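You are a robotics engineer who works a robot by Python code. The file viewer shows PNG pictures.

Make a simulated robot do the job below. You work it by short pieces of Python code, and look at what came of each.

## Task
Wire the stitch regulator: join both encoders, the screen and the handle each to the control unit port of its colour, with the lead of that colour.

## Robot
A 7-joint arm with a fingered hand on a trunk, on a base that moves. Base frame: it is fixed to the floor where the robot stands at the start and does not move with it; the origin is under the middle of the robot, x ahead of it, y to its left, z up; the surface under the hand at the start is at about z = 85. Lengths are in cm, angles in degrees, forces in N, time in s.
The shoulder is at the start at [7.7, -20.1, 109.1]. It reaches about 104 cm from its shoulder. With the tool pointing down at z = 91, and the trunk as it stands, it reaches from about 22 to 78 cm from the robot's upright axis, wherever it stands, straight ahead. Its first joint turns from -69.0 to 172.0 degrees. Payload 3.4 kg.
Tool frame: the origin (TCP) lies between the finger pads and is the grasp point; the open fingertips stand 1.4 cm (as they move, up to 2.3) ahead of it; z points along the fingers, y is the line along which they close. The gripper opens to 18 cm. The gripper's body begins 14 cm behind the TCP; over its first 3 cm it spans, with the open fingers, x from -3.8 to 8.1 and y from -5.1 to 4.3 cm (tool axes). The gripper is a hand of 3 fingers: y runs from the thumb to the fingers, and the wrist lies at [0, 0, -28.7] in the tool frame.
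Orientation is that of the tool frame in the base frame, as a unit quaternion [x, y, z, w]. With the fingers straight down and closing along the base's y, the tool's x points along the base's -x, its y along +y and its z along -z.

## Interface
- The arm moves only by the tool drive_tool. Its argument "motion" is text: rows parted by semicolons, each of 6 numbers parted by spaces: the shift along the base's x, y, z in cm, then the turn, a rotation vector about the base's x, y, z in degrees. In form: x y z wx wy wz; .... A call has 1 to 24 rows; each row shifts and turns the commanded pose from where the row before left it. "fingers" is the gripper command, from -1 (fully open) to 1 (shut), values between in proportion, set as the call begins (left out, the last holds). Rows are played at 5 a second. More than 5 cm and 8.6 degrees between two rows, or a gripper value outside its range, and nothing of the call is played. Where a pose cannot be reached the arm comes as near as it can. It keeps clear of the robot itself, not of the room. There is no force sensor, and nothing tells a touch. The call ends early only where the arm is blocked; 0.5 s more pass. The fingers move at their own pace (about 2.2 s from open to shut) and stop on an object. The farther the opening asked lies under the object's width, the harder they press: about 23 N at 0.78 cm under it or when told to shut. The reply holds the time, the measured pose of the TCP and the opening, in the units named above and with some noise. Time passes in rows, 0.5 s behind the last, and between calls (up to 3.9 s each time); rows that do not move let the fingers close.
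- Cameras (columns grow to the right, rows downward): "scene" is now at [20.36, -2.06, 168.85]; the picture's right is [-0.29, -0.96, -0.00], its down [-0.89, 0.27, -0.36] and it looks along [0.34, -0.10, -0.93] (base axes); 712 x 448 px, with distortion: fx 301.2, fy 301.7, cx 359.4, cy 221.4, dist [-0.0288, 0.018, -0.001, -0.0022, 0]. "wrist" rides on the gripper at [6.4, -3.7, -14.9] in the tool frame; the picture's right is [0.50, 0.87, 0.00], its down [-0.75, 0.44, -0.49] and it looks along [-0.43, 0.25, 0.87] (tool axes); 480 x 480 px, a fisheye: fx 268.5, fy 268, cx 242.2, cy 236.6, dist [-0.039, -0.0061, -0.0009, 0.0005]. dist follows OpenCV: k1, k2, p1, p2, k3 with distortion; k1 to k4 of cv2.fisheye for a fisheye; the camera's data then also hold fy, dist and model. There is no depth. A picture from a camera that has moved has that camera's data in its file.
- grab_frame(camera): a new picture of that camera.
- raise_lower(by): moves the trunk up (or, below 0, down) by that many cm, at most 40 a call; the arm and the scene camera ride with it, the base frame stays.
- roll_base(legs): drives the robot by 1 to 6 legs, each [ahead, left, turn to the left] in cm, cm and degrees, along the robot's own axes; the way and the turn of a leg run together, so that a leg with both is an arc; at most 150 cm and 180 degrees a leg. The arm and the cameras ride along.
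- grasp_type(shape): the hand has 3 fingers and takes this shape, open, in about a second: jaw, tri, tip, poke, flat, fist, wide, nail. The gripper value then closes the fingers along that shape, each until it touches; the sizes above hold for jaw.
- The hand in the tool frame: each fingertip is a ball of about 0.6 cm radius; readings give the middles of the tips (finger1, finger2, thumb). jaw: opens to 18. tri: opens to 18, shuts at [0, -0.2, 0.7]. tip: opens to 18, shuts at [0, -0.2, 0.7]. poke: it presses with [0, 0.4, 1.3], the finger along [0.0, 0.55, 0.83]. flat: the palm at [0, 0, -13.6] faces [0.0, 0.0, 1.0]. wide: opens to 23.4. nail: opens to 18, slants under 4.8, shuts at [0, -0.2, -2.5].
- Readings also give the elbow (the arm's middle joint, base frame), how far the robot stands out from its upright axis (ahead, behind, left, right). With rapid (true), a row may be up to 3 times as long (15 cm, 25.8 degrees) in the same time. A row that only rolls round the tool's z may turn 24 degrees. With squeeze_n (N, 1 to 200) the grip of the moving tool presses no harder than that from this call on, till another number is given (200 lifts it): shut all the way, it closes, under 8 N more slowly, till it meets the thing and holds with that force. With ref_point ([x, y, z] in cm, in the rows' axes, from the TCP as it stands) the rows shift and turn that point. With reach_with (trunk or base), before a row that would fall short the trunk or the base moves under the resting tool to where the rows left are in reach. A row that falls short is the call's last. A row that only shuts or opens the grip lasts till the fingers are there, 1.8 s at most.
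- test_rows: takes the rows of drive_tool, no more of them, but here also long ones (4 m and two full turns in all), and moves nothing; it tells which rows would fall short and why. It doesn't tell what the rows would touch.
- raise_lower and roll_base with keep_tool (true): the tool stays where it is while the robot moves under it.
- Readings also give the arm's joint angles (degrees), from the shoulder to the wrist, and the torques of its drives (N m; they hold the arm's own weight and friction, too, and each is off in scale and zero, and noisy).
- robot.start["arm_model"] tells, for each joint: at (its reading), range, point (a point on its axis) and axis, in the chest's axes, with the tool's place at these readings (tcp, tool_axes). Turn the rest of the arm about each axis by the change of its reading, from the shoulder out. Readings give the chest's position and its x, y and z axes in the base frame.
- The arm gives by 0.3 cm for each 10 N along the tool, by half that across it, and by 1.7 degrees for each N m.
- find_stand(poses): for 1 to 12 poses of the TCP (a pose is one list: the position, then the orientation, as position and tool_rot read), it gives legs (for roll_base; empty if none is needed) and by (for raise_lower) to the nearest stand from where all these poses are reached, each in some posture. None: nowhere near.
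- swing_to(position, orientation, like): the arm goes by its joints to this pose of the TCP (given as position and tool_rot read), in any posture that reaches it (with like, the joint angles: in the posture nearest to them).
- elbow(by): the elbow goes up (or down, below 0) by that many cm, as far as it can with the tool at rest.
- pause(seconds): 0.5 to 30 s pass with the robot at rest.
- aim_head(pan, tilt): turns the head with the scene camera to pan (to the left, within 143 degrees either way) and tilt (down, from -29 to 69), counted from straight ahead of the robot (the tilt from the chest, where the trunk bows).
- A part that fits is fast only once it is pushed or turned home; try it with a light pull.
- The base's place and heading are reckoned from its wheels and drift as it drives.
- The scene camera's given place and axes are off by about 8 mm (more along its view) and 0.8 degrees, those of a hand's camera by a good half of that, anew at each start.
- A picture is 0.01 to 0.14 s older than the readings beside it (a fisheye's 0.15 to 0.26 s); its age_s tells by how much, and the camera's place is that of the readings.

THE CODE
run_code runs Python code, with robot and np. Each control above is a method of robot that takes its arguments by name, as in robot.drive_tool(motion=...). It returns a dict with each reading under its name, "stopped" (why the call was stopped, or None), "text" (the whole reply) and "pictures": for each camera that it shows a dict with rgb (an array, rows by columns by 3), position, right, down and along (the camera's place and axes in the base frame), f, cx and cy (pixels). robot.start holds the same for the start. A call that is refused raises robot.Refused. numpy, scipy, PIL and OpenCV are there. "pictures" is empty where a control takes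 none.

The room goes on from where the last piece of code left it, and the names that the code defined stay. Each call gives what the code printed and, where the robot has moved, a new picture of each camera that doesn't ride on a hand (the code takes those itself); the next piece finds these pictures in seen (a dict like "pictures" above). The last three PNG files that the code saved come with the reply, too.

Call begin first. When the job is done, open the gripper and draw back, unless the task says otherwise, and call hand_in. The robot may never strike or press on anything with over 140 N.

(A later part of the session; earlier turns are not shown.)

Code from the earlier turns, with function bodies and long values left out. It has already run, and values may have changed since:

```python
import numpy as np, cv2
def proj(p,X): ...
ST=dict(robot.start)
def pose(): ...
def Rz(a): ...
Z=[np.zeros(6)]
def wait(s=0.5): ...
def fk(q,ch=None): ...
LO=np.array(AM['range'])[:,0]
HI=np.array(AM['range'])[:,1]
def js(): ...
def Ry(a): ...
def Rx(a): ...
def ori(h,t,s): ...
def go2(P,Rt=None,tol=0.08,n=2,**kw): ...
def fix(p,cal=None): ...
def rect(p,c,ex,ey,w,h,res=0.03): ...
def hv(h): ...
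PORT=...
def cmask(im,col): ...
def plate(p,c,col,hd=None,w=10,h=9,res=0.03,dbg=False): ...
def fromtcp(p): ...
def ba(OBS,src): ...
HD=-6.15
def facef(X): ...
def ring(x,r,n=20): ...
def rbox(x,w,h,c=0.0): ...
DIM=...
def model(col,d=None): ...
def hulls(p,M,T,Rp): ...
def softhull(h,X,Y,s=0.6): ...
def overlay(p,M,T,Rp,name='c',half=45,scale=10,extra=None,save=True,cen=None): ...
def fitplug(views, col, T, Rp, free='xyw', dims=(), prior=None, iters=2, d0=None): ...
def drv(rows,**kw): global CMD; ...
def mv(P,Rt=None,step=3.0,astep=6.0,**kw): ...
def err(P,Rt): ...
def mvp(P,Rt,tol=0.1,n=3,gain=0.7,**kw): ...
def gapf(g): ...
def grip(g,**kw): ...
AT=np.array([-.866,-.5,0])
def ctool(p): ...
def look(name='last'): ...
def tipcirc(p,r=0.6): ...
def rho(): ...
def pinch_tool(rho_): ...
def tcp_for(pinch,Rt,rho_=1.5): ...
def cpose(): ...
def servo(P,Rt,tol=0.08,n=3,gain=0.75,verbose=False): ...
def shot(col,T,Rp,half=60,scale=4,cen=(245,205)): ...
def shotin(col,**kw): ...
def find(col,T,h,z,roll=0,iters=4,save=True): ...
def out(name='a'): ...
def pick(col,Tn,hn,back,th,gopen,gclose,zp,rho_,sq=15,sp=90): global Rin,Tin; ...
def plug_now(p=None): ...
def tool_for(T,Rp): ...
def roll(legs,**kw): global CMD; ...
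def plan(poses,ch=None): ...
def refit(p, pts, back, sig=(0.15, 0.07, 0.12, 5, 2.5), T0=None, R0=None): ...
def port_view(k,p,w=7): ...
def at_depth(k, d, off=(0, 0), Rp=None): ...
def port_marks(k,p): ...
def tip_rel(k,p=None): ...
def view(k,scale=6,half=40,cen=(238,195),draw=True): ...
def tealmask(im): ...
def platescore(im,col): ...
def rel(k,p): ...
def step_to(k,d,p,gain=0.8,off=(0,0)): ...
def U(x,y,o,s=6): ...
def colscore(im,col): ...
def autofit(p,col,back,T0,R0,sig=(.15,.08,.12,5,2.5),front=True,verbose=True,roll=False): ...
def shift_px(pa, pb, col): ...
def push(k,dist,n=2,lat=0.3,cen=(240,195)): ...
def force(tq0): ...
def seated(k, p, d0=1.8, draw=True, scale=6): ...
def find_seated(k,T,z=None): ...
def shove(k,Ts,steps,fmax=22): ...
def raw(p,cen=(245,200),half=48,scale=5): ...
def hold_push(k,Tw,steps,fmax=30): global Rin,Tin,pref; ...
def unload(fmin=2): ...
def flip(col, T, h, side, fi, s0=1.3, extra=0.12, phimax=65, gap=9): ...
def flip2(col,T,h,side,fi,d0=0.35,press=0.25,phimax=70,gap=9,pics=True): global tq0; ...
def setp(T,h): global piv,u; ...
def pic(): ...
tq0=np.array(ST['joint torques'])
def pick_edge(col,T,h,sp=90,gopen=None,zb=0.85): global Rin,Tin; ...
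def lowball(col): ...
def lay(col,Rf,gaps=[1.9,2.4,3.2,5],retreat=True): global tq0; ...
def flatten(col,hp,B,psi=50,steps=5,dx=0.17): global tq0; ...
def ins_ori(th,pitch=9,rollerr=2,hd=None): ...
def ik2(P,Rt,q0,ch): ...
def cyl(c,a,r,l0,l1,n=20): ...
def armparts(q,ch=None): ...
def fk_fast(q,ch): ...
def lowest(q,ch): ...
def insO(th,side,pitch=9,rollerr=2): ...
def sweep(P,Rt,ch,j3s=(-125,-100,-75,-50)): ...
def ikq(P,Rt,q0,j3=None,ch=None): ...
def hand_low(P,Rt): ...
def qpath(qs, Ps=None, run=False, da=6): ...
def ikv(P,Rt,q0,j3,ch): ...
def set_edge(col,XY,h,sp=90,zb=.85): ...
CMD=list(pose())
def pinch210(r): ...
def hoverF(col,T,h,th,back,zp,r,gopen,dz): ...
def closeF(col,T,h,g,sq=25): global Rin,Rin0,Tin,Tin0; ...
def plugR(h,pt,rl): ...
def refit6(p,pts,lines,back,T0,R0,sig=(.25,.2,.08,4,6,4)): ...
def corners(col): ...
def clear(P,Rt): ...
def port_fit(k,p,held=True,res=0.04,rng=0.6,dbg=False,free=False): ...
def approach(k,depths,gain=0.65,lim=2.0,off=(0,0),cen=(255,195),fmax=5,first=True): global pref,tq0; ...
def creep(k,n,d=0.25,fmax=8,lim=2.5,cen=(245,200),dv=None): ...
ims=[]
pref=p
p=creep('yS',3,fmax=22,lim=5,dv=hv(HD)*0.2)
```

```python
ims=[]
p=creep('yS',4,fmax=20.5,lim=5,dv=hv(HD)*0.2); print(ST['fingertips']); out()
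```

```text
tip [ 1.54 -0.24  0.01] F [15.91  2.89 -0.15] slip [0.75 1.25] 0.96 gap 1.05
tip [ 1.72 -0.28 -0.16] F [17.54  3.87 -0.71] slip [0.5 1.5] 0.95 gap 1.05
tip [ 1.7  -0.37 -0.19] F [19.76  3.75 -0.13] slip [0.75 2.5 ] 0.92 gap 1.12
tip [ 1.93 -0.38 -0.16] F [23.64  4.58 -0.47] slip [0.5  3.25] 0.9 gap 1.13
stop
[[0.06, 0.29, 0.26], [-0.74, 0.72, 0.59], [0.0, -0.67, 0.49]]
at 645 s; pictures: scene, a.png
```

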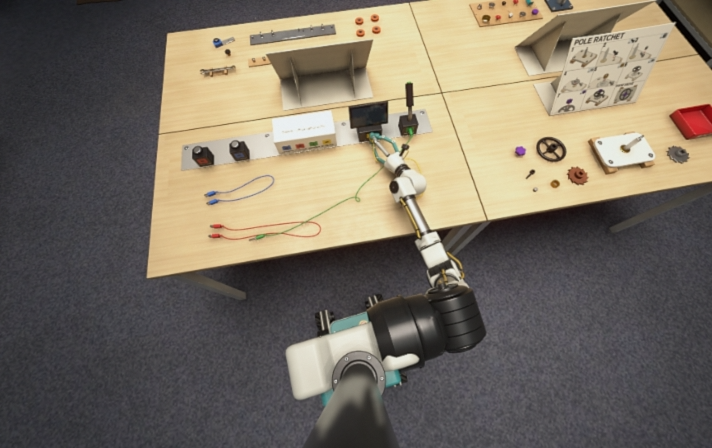

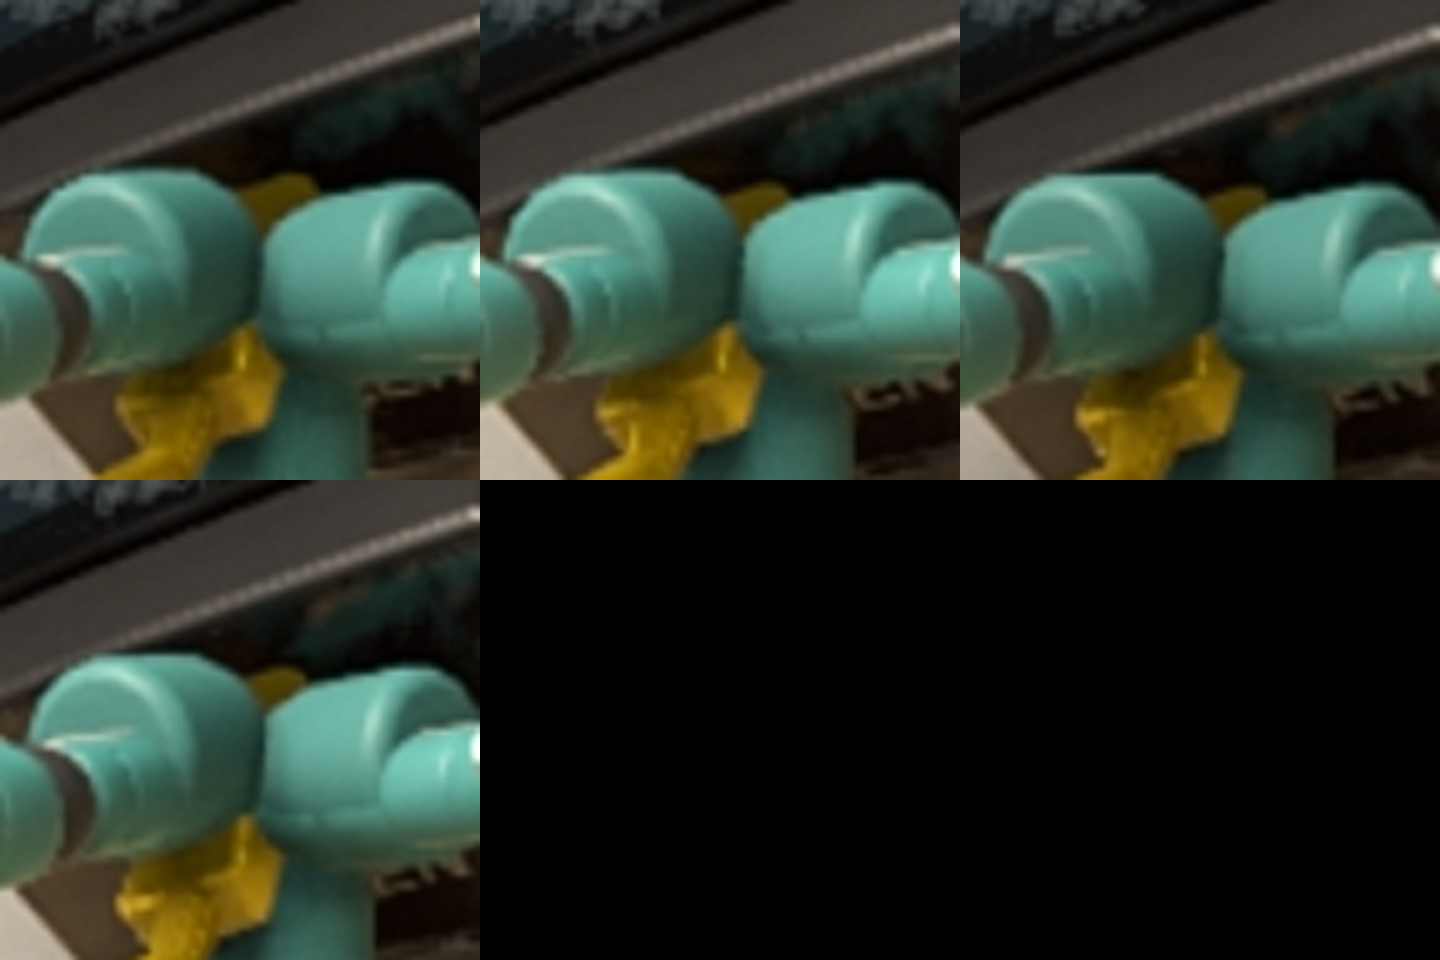

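```python
ims=[]
unload()
P,Rt=cpose(); print(P,Rt.as_matrix())
p=look(); raw(p); ims.append(p['rgb'].copy()); out()
```

```text
F [23.64  4.58 -0.47]
 F [13.45  3.76  1.25]
 F [5.94 3.18 1.16]
 F [-1.32  2.47  3.02]
[ 67.34 -39.06  89.9 ] [[ 0.27 -0.01  0.96]
 [-0.83 -0.51  0.23]
 [ 0.49 -0.86 -0.15]]
at 648 s; pictures: scene, a.png
```

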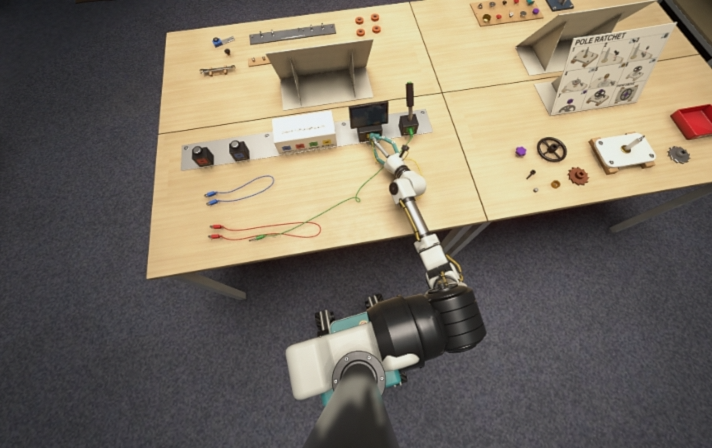

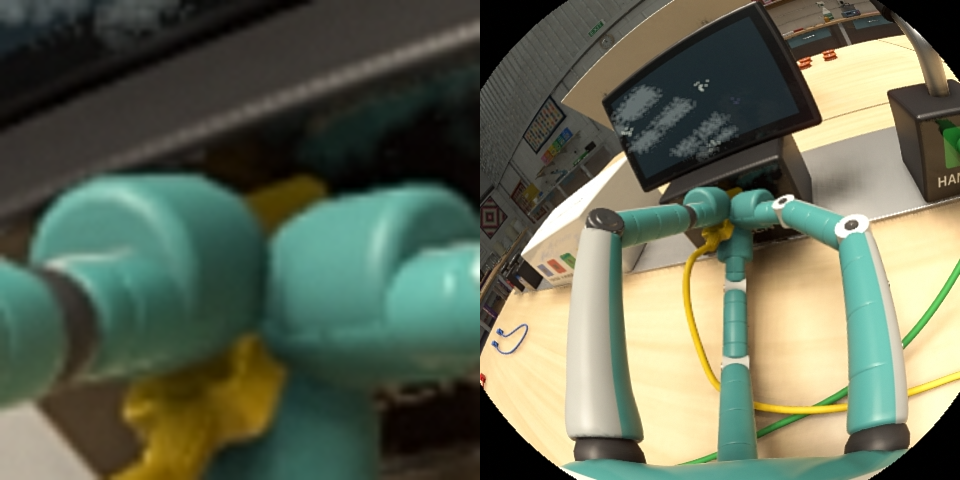

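```python
ims=[]
print(clear(P,Rt))
print(grip(2.0,squeeze_n=200)); print(force(tq0))
p=look(); raw(p)
zt=Rt.apply([0,0,1.])
mv(CMD[0]-zt*2.0+np.array([0,0,.1]),step=.5); wait(.5); p=look(); raw(p); print(force(tq0))
mv(CMD[0]-zt*2.5+np.array([0,0,.8]),step=.8); wait(.5); p=look(); raw(p); ims.append(p['rgb'].copy()); out()
```

```text
(np.float64(0.35), np.float64(2.27))
(1.9, [[1.45, 0.72, 0.7], [-1.62, 0.84, 0.67], [0.0, -1.71, 0.76]])
[ 6.71  0.6  -1.23]
[ 2.25  0.45 -0.8 ]
at 653 s; pictures: scene, a.png
```

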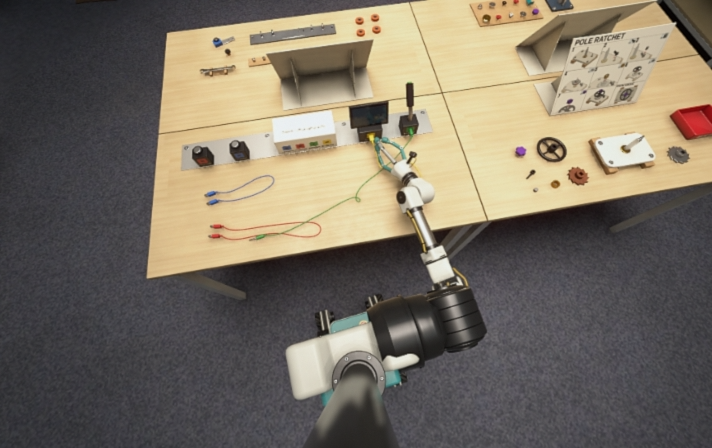

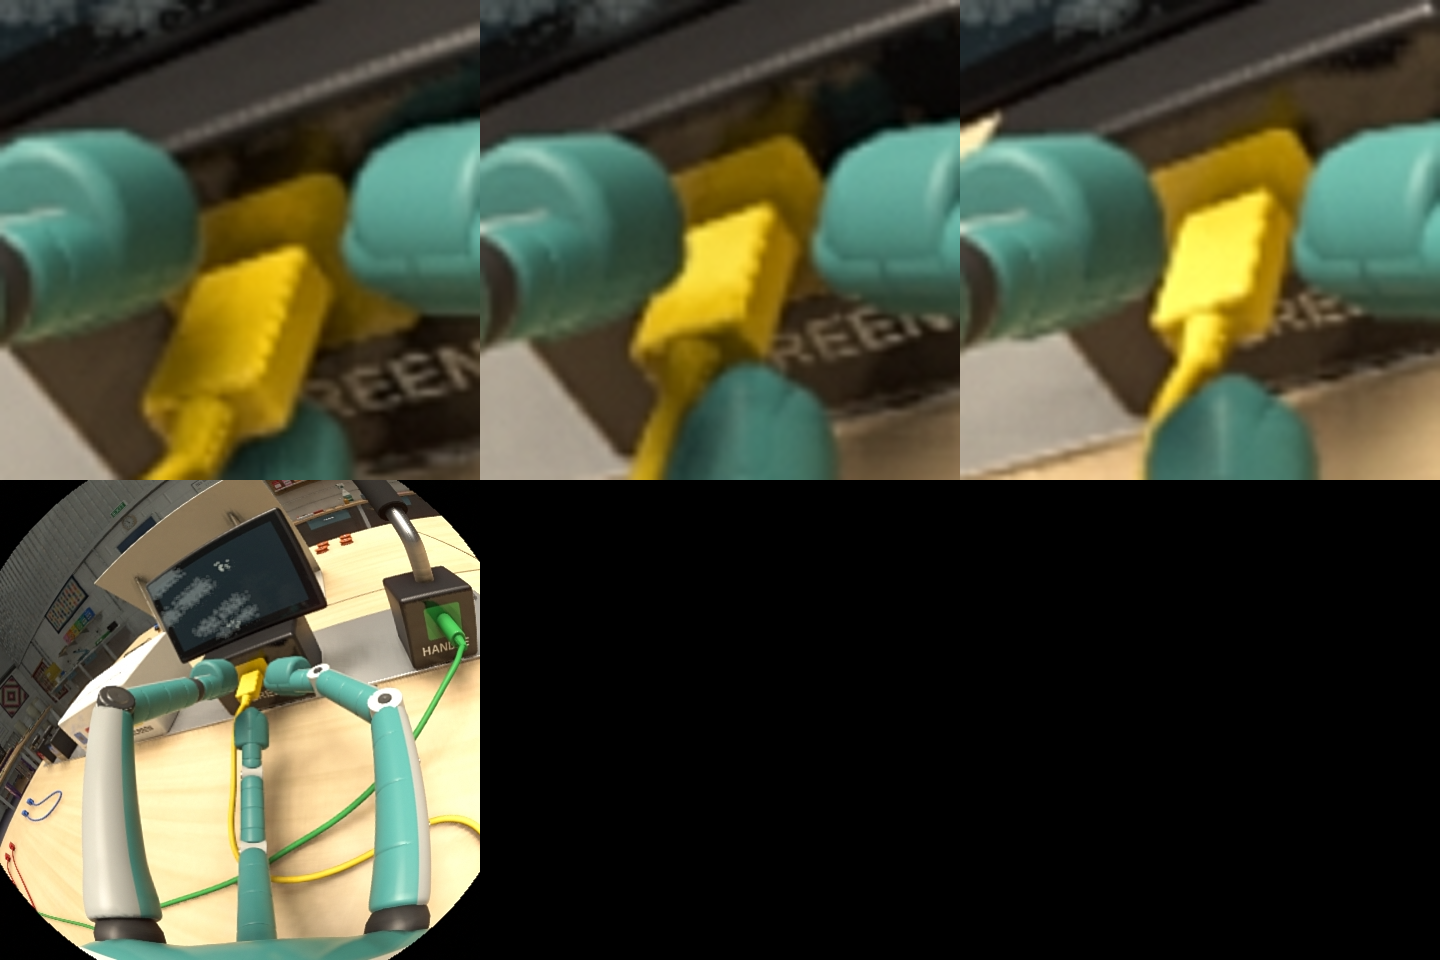

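```python
ims=[]
mv(CMD[0]-zt*1.5-hv(HD+90)*1.5+np.array([0,0,.5]),step=1); mv(CMD[0]+np.array([-1,0,7]),step=2); wait(.5)
p=look(); ims.append(p['rgb'].copy())
print(js(),pose()[0],ST['elbow'] if 'elbow' in ST else ST.keys())
out()
```

```text
[59.96, -41.87, 99.49] [1.9, 19.9, 2.6, 108.0, 40.8, -29.3, 131.1] [-3.24, -42.97, 97.26] [-9.17, -10.14, 133.03]
None [ 59.96 -41.87  99.49] [-3.24, -42.97, 97.26]
at 656 s; pictures: scene, a.png
```

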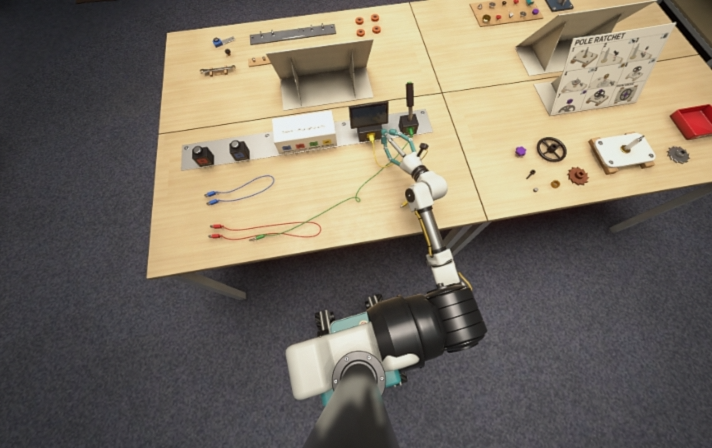

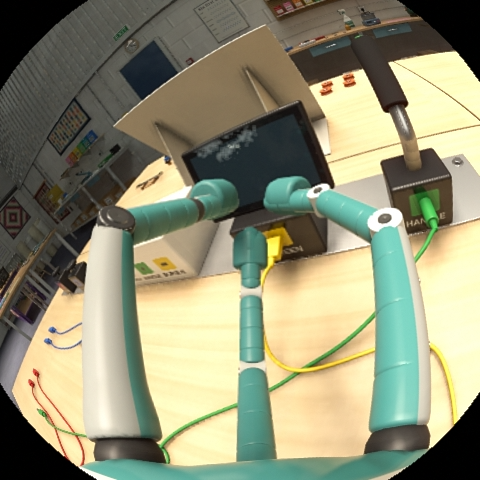

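```python
print(LO,HI)
P,Rt=CMD
CAMT=np.array([6.4,-3.7,-14.9])
def topview(k,side=0,tilt=20,hz=20,h=None,spin=None):
    # camera in the plane of the plate (0.7 in front), hz above the port
    Rt=ori(HD+20 if h is None else h,tilt,SPV if spin is None else spin)
    C=PORT[k]-hv(HD)*0.7+hv(HD+90)*side+np.array([0,0,hz]); return C-Rt.apply(CAMT),Rt
for sp in range(0,360,30): print(sp,np.round(ori(0,90,sp).apply(CAMT),1),end=' | ')
print(np.degrees((Rt*ori(13,81,150).inv()).magnitude()),np.degrees((Rt*ori(13,81,120).inv()).magnitude()))
SPV=150
for t in (60,40,20,10):
    Pv,Rv=topview('yS',tilt=t); print(t); plan([(Pv,Rv)])
```

```text
[ -66.  -23. -147.    2. -164. -115. -172.] [170. 147. 147. 144. 164. 115. 172.]
0 [-14.9  -3.7  -6.4] | 30 [-14.9  -6.4  -3.7] | 60 [-14.9  -7.4   0. ] | 90 [-14.9  -6.4   3.7] | 120 [-14.9  -3.7   6.4] | 150 [-14.9   0.    7.4] | 180 [-14.9   3.7   6.4] | 210 [-14.9   6.4   3.7] | 240 [-14.9   7.4  -0. ] | 270 [-14.9   6.4  -3.7] | 300 [-14.9   3.7  -6.4] | 330 [-14.9  -0.   -7.4] | 29.984672970136177 0.65025997498177
60
[ 77.5 -36.1  95.6] [ 37.  13. -11.  70.  27. -46. 109.] 0.0 0.0 [ 17.41 -38.11 104.78]
40
[ 72.4 -37.4  93.3] [ 41.  16. -16.  72.  27. -69. 116.] 0.0 0.0 [ 18.95 -40.01 106.88]
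20
[ 66.8 -38.8  93. ] [ 56.  32. -48.  72.  51. -80. 132.] 0.0 0.0 [ 21.49 -48.26 115.47]
10
[ 64.  -39.5  93.5] [ 72.  36. -75.  69.  72. -79. 137.] 0.0 0.0 [ 23.67 -50.35 123.31]
at 656 s; pictures: none, as the robot has not moved
```

```python
ims=[]
Pv,Rv=topview('yS',tilt=12,hz=23.5,spin=130,h=10,side=-1)
Pv=Pv-hv(HD)*0.8
print(Pv); plan([(Pv,Rv)])
mv(np.r_[Pv[0]-3,Pv[1],101],Rv,step=3,astep=7); js(); mv(Pv,Rv); wait(.7); js()
p=look(); ims.append(p['rgb'].copy())
c=np.round(proj(p,PORT['yS']-hv(HD)*1.0)[0]).astype(int); raw(p,cen=c,half=40,scale=6)
ims.append(overlay(p,model('y'),PORT['yS'],Rz(HD),half=40,scale=6,extra=port_marks('yS',p),save=False,cen=c)); out()
```

```text
[ 63.6  -37.41  96.98]
[ 63.6 -37.4  97. ] [ 56.  26. -39.  73.  46. -97. 155.] 0.0 0.0 [ 23.03 -45.18 115.18]
[60.47, -37.27, 101.28] [50.8, 21.1, -24.0, 83.7, 35.4, -111.1, 152.4] [22.17, -42.62, 112.35] [-8.97, -10.04, 133.12]
[63.46, -37.51, 97.29] [52.3, 20.1, -27.2, 74.1, 34.8, -103.0, 150.0] [22.88, -41.65, 112.76] [-8.88, -10.01, 133.24]
at 660 s; pictures: scene, a.png
```

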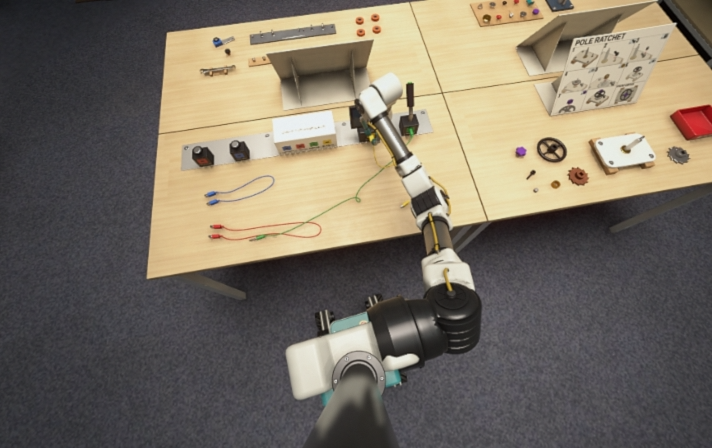

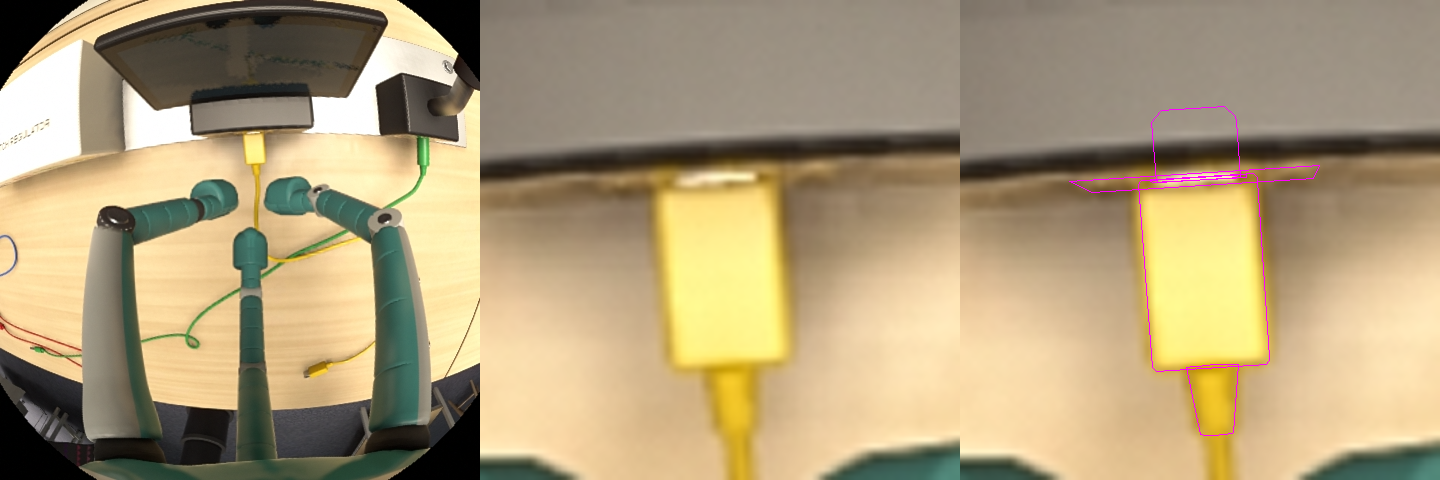

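```python
ims=[]
c=np.round(proj(p,PORT['gH']-hv(HD)*1.0)[0]).astype(int); raw(p,cen=c,half=24,scale=10)
c=np.round(proj(p,PORT['yS']-hv(HD)*1.0)[0]).astype(int); raw(p,cen=c,half=24,scale=10)
mv(CMD[0]+np.array([0.4,0,-4.0]),step=1.5); wait(.7); p=look()
print(p['position'],(np.array(p['position'])-PORT['yS'])@hv(HD))
c=np.round(proj(p,PORT['yS']-hv(HD)*1.0)[0]).astype(int); raw(p,cen=c,half=24,scale=10)
c0=np.round(proj(p,PORT['yS'])[0]).astype(int)
print(c0); print(p['rgb'][c0[1]-6:c0[1]+7,c0[0]-3:c0[0]+4].mean(1).round())
c=np.round(proj(p,PORT['gH']-hv(HD)*1.0)[0]).astype(int); raw(p,cen=c,half=24,scale=10)
ims.append(p['rgb'].copy()); pY=p; out()
```

```text
[ 68.11 -39.05 109.15] -1.0927628991128289
[253 136]
[[ 45.  39.  32.]
 [ 43.  33.  19.]
 [ 56.  40.   9.]
 [124. 100.  47.]
 [170. 142.  81.]
 [218. 189. 130.]
 [198. 168. 102.]
 [176. 141.  56.]
 [208. 169.  71.]
 [252. 214. 114.]
 [254. 217. 119.]
 [255. 219. 120.]
 [255. 223. 122.]]
at 662 s; pictures: scene, a.png
```

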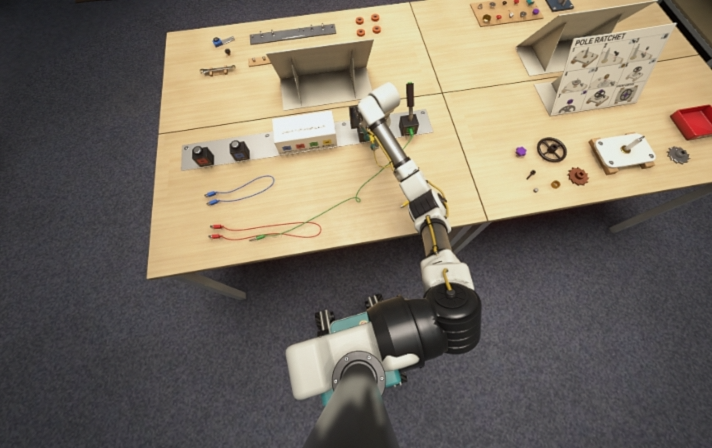

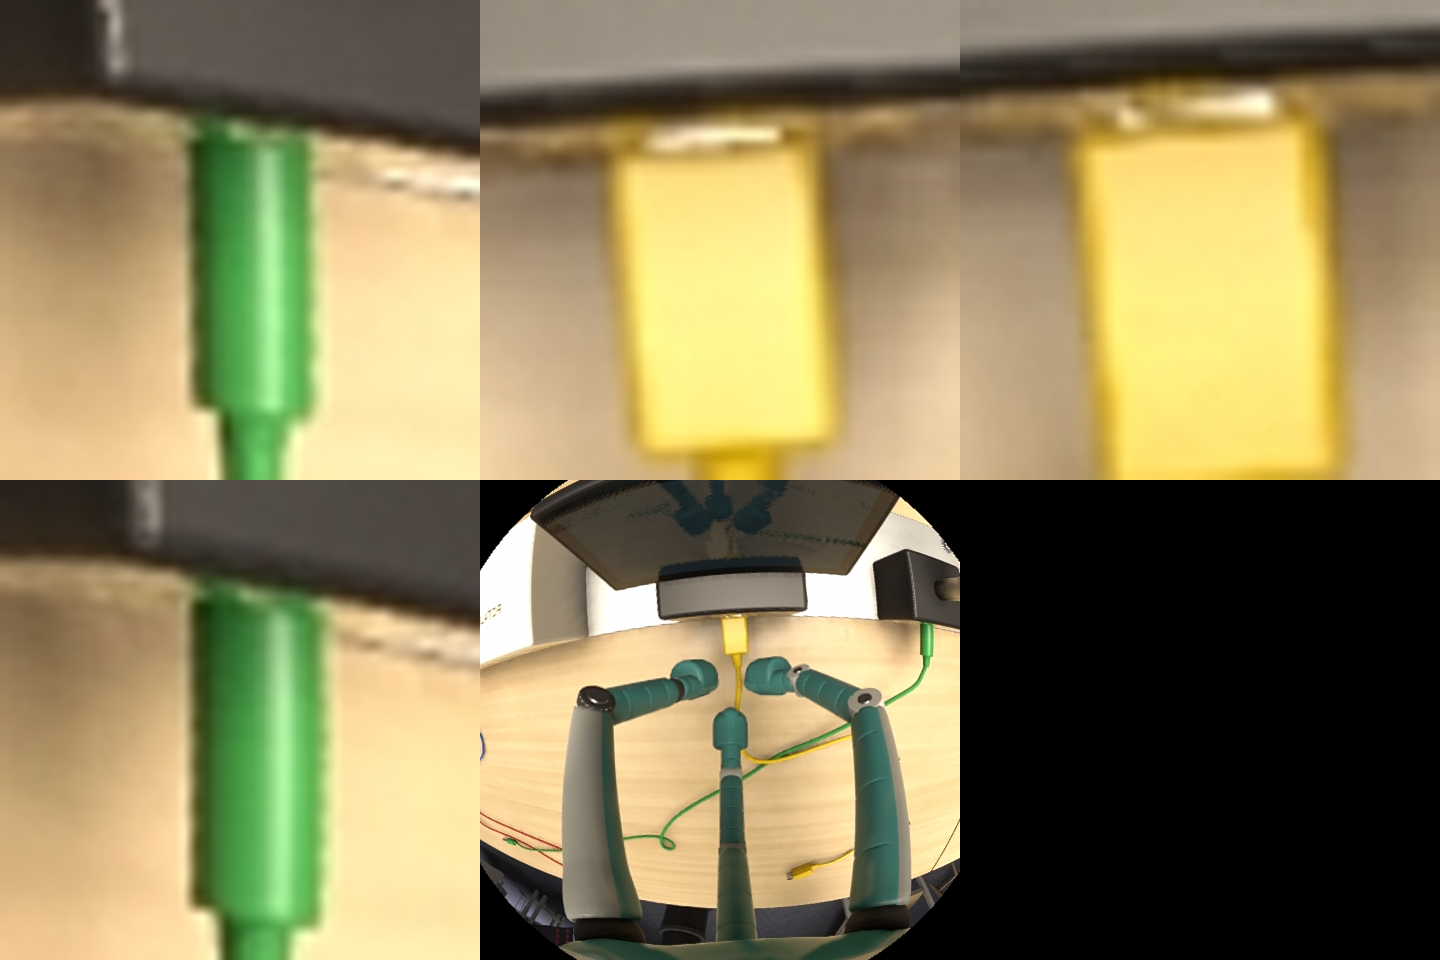

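```python
ims=[]
def shoulder_pose(k,d,dz=0,r=1.1,th=63,lat=0):
    # the two side fingertips straddle the strain relief, their middles d behind the plug's rear face
    Rt=ori(HD,th,210); pin=PORT[k]-hv(HD)*(0.12+DIM[k[0]]['L']+d)+hv(HD+90)*lat+np.array([0,0,dz])
    return pin-Rt.apply(pinch210(r)),Rt
Ps,Rs=shoulder_pose('yS',1.4,dz=5)
plan([(Ps,Rs),shoulder_pose('yS',1.4)]); print(clear(*shoulder_pose('yS',1.4)))
mv(CMD[0]+[-1,0,4],step=2); mv(Ps,Rs,step=2,astep=7); js()
servo(*shoulder_pose('yS',1.4,dz=2.5),n=2); wait(.5); p=look()
ims.append(overlay(p,model('y'),PORT['yS']-hv(HD)*.12,Rz(HD),half=60,scale=4,extra=port_marks('yS',p)+tipcirc(p),save=False,cen=(245,215)))
ims.append(p['rgb'].copy()); out()
```

```text
[ 64.6 -37.9  95.3] [ 15.  18. -19.  98. -10. -50.  95.] 0.0 0.0 [  4.9  -41.07  98.34]
[ 64.6 -37.9  90.3] [ 13.  17. -19.  91. -13. -43.  97.] 0.0 0.0 [  3.79 -39.84  97.6 ]
(np.float64(5.19), np.float64(7.39))
[64.46, -37.99, 95.52] [26.7, 41.2, -47.7, 98.9, -9.7, -51.3, 128.7] [7.75, -53.49, 107.16] [-9.11, -10.15, 133.11]
at 668 s; pictures: scene, a.png
```

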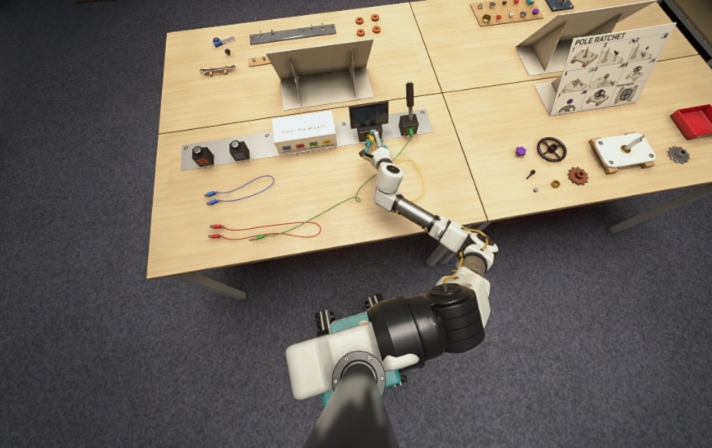

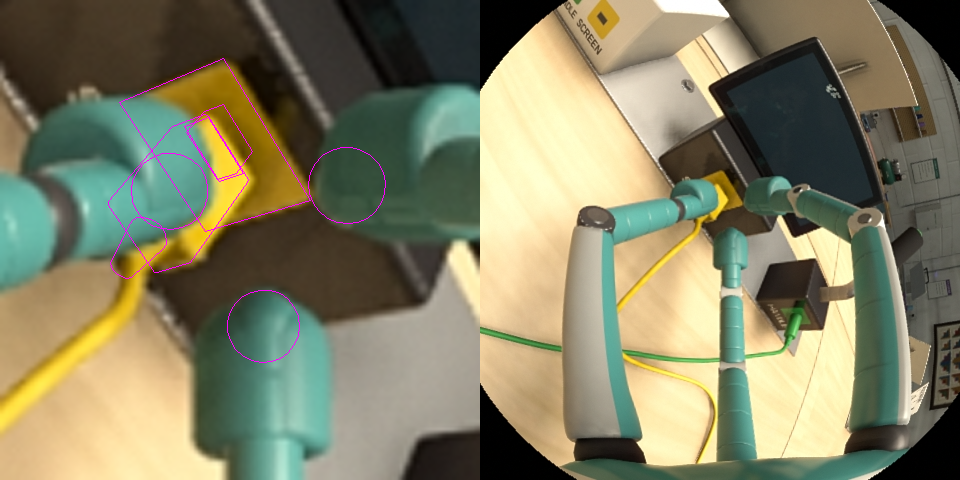

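```python
ims=[]
print(servo(*shoulder_pose('yS',1.1,dz=0,lat=-.1),n=2)); print(grip(0.6,squeeze_n=4)); wait(.5); drv(Z,squeeze_n=30)
p=look(); pref=p; raw(p,cen=(245,215)); 
drv([np.r_[hv(HD)*.15,0,0,0]]); wait(.5); tq0=np.array(ST['joint torques']); P0=cpose()[0]
for i in range(9):
    drv([np.r_[hv(HD)*.12,0,0,0]]*2); wait(.5); p=look(); F=force(tq0); D=p['ct'][0]-P0
    if i%2==0 or F[0]>27: raw(p,cen=(245,215))
    print('fwd %.2f left %.2f up %.2f'%(D@hv(HD),D@hv(HD+90),D[2]),'F',F,'gap',ST['finger_gap'],ST['fingertips'])
    if F[0]>27 or abs(F[2])>12: break
out()
```

```text
(array([-0.1 , -0.04,  0.06]), array([-0.2 , -0.21,  0.02]))
(0.55, [[0.38, 0.2, 0.61], [-0.79, 0.5, 0.67], [-0.04, -0.81, 0.69]])
fwd 0.32 left -0.00 up -0.17 F [-0.1  -0.11 -0.35] gap 0.27 [[0.37, 0.22, 0.7], [-0.79, 0.5, 0.67], [0.05, -0.91, 0.74]]
fwd 0.47 left 0.10 up -0.23 F [ 4.01  0.33 -0.94] gap 0.26 [[0.37, 0.22, 0.7], [-0.79, 0.5, 0.67], [0.05, -0.91, 0.74]]
fwd 0.38 left -0.11 up -0.13 F [ 6.44  0.34 -0.48] gap 0.34 [[0.37, 0.22, 0.7], [-0.92, 0.5, 0.76], [-0.02, -1.05, 0.8]]
fwd 0.50 left 0.07 up -0.19 F [ 8.14  0.34 -0.05] gap 0.39 [[0.37, 0.22, 0.7], [-1.1, 0.52, 0.69], [-0.02, -1.05, 0.8]]
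fwd 0.57 left 0.14 up -0.24 F [14.57  0.8  -0.74] gap 0.47 [[0.37, 0.22, 0.7], [-1.1, 0.52, 0.69], [-0.02, -1.05, 0.8]]
fwd 0.76 left 0.17 up -0.16 F [20.17  1.28 -0.67] gap 0.5 [[0.37, 0.22, 0.7], [-1.09, 0.67, 0.69], [-0.05, -0.96, 0.67]]
fwd 0.79 left 0.19 up -0.18 F [21.92  1.16 -1.13] gap 0.58 [[0.37, 0.22, 0.7], [-1.09, 0.67, 0.69], [-0.05, -0.96, 0.67]]
fwd 0.81 left 0.14 up -0.28 F [25.27 -0.1  -0.7 ] gap 0.72 [[0.25, 0.14, 0.66], [-1.25, 0.62, 0.81], [-0.11, -1.12, 0.76]]
fwd 0.84 left 0.10 up -0.23 F [32.34  0.38 -0.85] gap 0.71 [[0.25, 0.14, 0.66], [-1.19, 0.49, 0.75], [-0.11, -1.12, 0.76]]
at 683 s; pictures: scene, a.png
```

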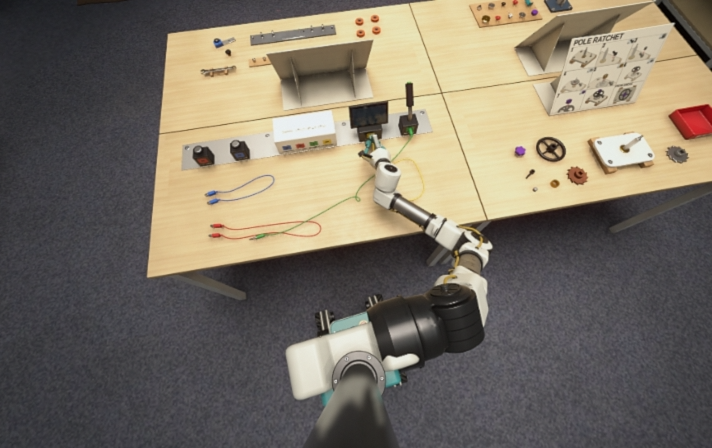

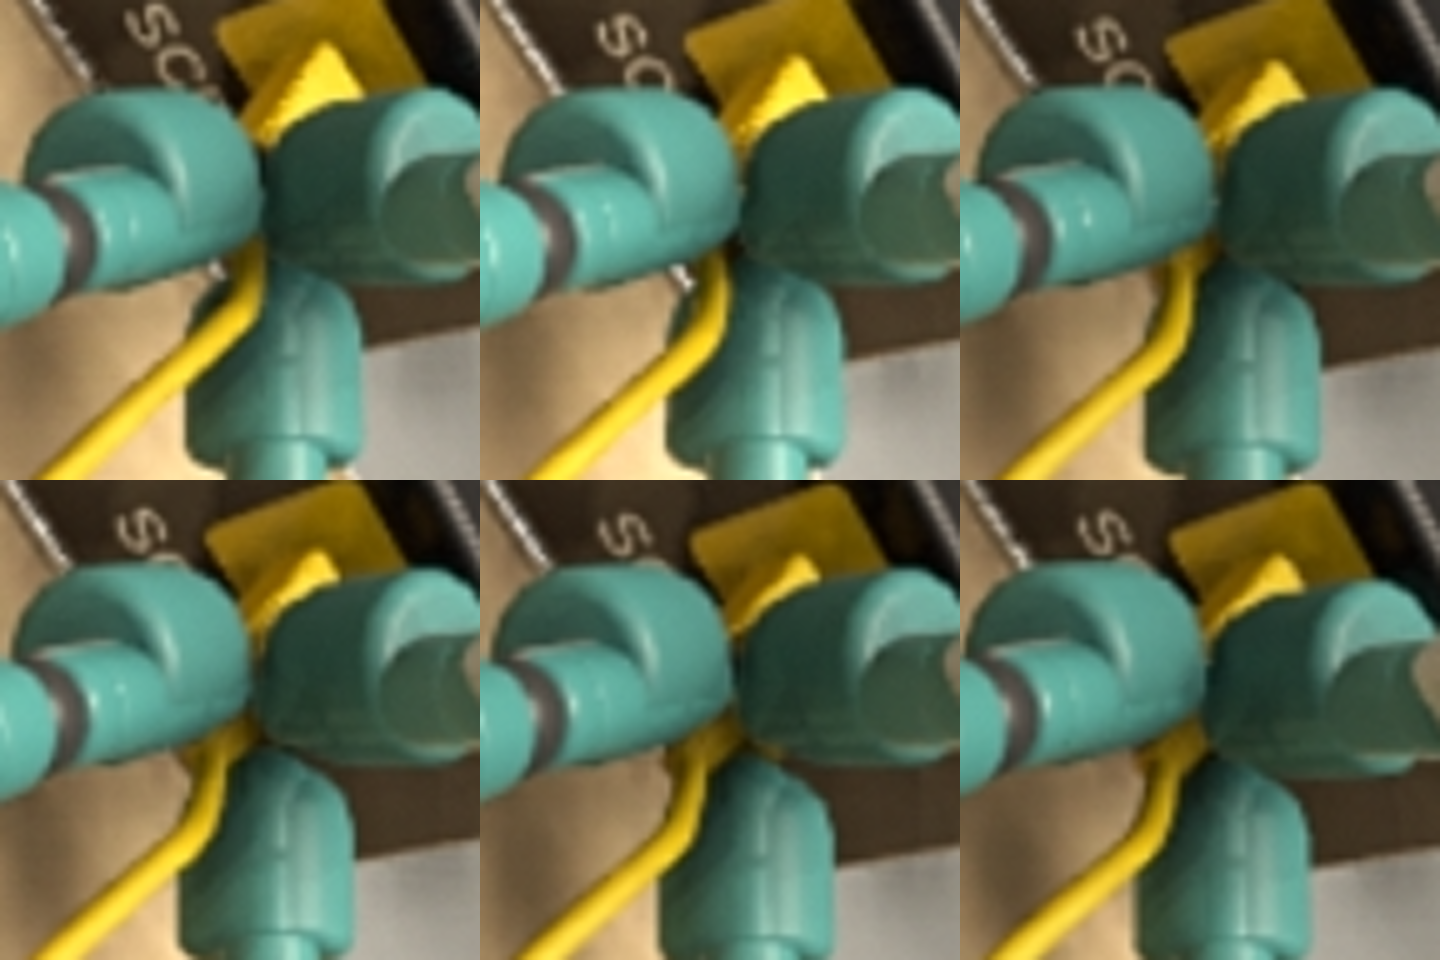

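```python
ims=[]
unload(); grip(2.0,squeeze_n=200)
mv(CMD[0]-hv(HD)*.8+np.array([0,0,1.0]),step=.7); mv(CMD[0]+np.array([-1,0,7]),step=2)
mv(Pv+[-1,0,2],Rv,step=2,astep=7); js(); mv(Pv+np.array([0.4,0,-4.0]),step=1.5); wait(.7); p=look()
print(p['position'],(np.array(p['position'])-PORT['yS'])@hv(HD))
for q in (pY,p):
    c=np.round(proj(q,PORT['yS']-hv(HD)*1.0)[0]).astype(int); raw(q,cen=c,half=24,scale=10)
ims.append(p['rgb'].copy()); out()
```

```text
F [32.34  0.38 -0.85]
 F [21.75  0.42 -0.18]
 F [12.02 -0.58  0.18]
 F [ 2.98 -0.68  0.49]
[62.71, -37.34, 99.24] [52.7, 20.6, -26.6, 77.1, 35.8, -106.3, 150.6] [23.27, -42.18, 113.25] [-8.97, -10.03, 133.06]
[ 68.15 -38.99 109.07] -1.062945640383545
at 695 s; pictures: scene, a.png
```

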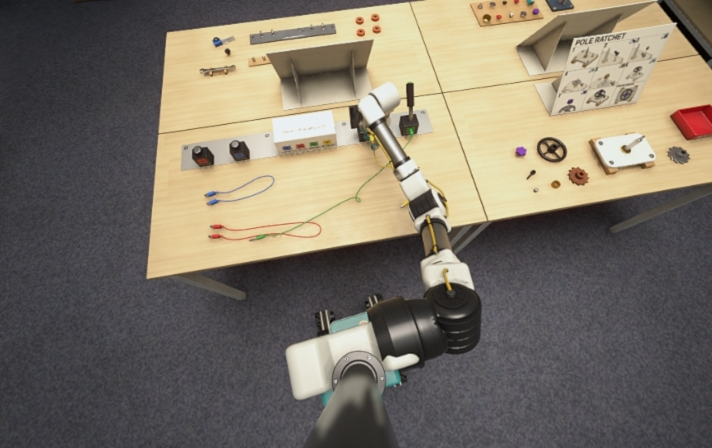

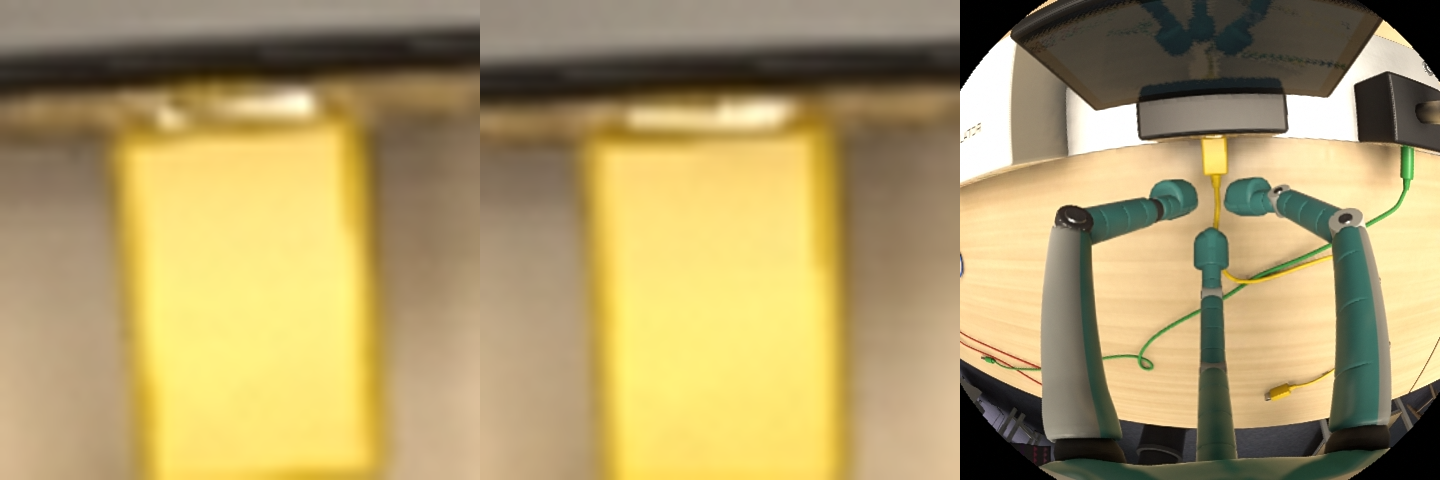

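```python
ims=[]
mv(np.array([58,-36,106.]),ori(10,25,130),step=3); js()
roll([[3,34,0]])
print(ST['robot x, y, heading'],pose()[0])
p=look(); ims.append(cv2.resize(p['rgb'],(960,960),interpolation=cv2.INTER_CUBIC)); out()
```

```text
[57.96, -36.01, 106.48] [42.8, 24.3, -19.2, 105.0, 34.4, -110.4, 157.6] [18.53, -44.56, 108.9] [-9.01, -10.04, 133.05]
[-6.38, 24.38, 0.1]
[60.86, -1.46, 106.64] [42.9, 24.2, -19.3, 105.0, 34.4, -110.6, 157.7] [21.94, -11.02, 108.98] [-6.23, 24.05, 133.03]
[-6.38, 24.38, 0.1] [ 60.86  -1.46 106.64]
at 700 s; pictures: scene, a.png
```

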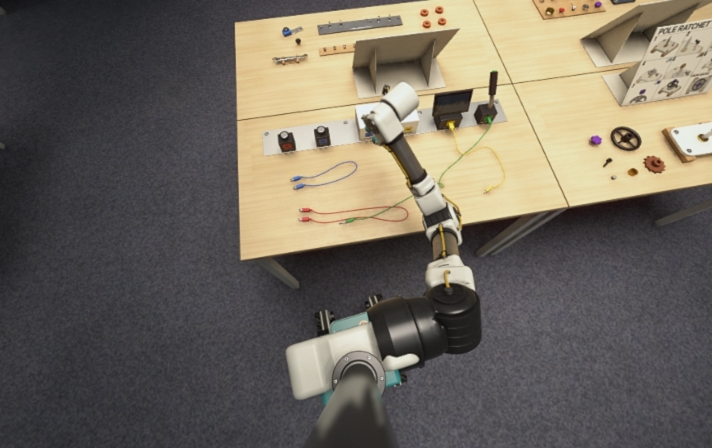

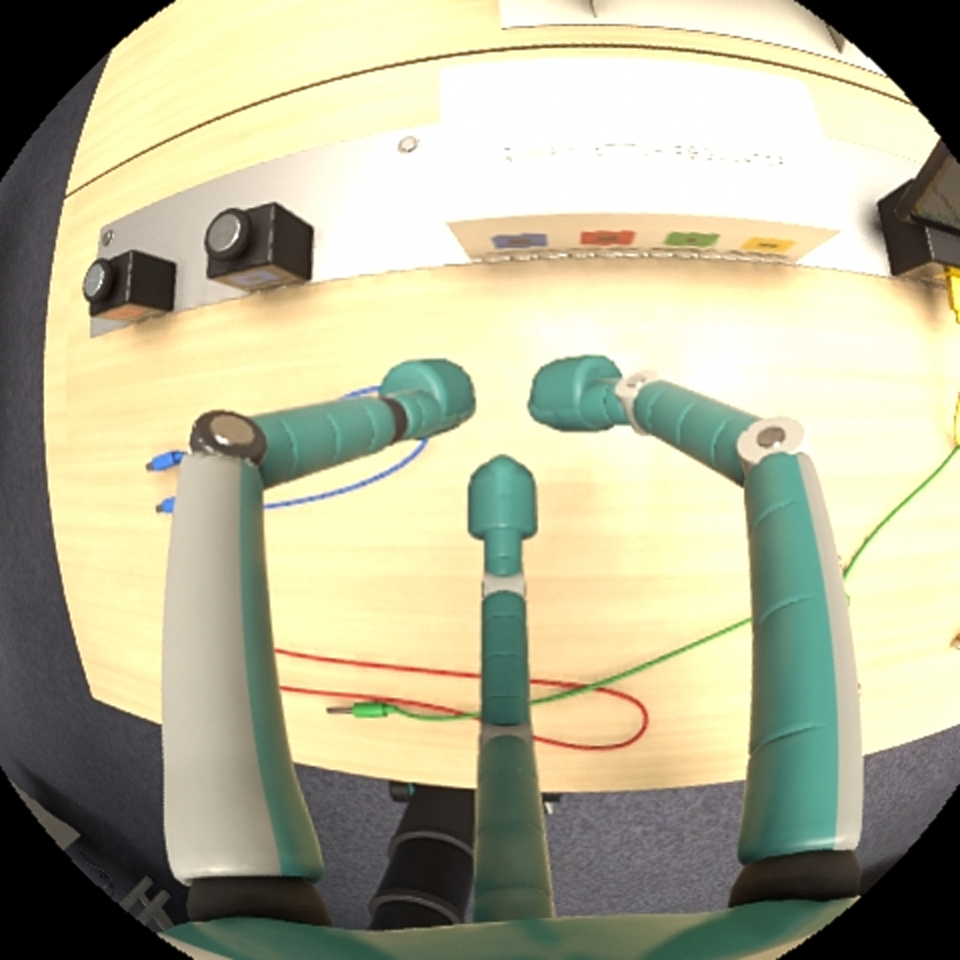

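```python
ims=[]
PORT['bE']=np.array([75.5,18,89.45]); PORT['rE']=np.array([77.1,33,89.45])
Rsv=ori(13,70,120)
def sv_pose(y,back=10,z=93.5): 
    s=(y-PORT['bC'][1])/hv(HD+90)[1]; P=PORT['bC']+hv(HD+90)*s-hv(HD)*back; P[2]=z; return P
plan([(sv_pose(y),Rsv) for y in (-14,-2,10,22,34)])
mv(sv_pose(-14,12,100),Rsv,step=3,astep=7); js()
SV=[]
for y in (-14,-2,10,22,34):
    mv(sv_pose(y),Rsv,step=3); wait(.8); p=look(); SV.append(p); ims.append(p['rgb'].copy()); js()
out()
```

```text
[ 62.1 -12.9  93.5] [  7.  12.  16. 103.  44. -49. 117.] 0.0 0.0 [ 2.73 -4.81 96.25]
[63.4 -0.9 93.5] [  6.   4.   5. 106.  26. -45. 128.] 0.0 0.0 [ 2.47  1.35 95.22]
[64.7 11.1 93.5] [  7.  -4.  -7. 103.   6. -40. 140.] 0.0 0.0 [ 3.02  7.37 95.36]
[66.  23.1 93.5] [  9. -13. -16.  93. -14. -35. 154.] 0.0 0.0 [ 4.36 13.38 96.66]
[67.3 35.1 93.5] [ 14. -22. -20.  77. -36. -29. 172.] 0.0 0.0 [ 6.49 19.69 99.5 ]
[60.22, -13.77, 99.67] [2.4, 22.7, 10.5, 112.9, 41.4, -48.7, 134.4] [-0.4, -11.99, 97.91] [-6.41, 23.26, 133.06]
[62.11, -13.99, 93.1] [3.1, 21.7, 7.7, 103.1, 44.5, -40.6, 127.5] [0.47, -11.1, 97.59] [-6.29, 23.08, 133.14]
[63.2, -1.83, 93.14] [4.8, 7.0, 1.7, 106.5, 24.9, -42.8, 132.8] [1.99, -1.5, 95.3] [-6.41, 23.19, 132.98]
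[64.93, 9.92, 93.21] [7.2, -7.2, -3.7, 103.1, 8.4, -41.6, 134.7] [3.12, 8.38, 95.53] [-6.29, 23.29, 133.08]
[66.07, 21.91, 93.15] [8.7, -17.3, -10.9, 93.8, -10.0, -35.2, 144.4] [3.83, 15.32, 97.29] [-6.29, 23.38, 133.2]
[67.46, 34.0, 93.0] [12.9, -24.0, -17.4, 77.5, -34.4, -28.2, 167.2] [5.91, 20.45, 99.86] [-6.22, 23.51, 133.12]
at 714 s; pictures: scene, a.png
```

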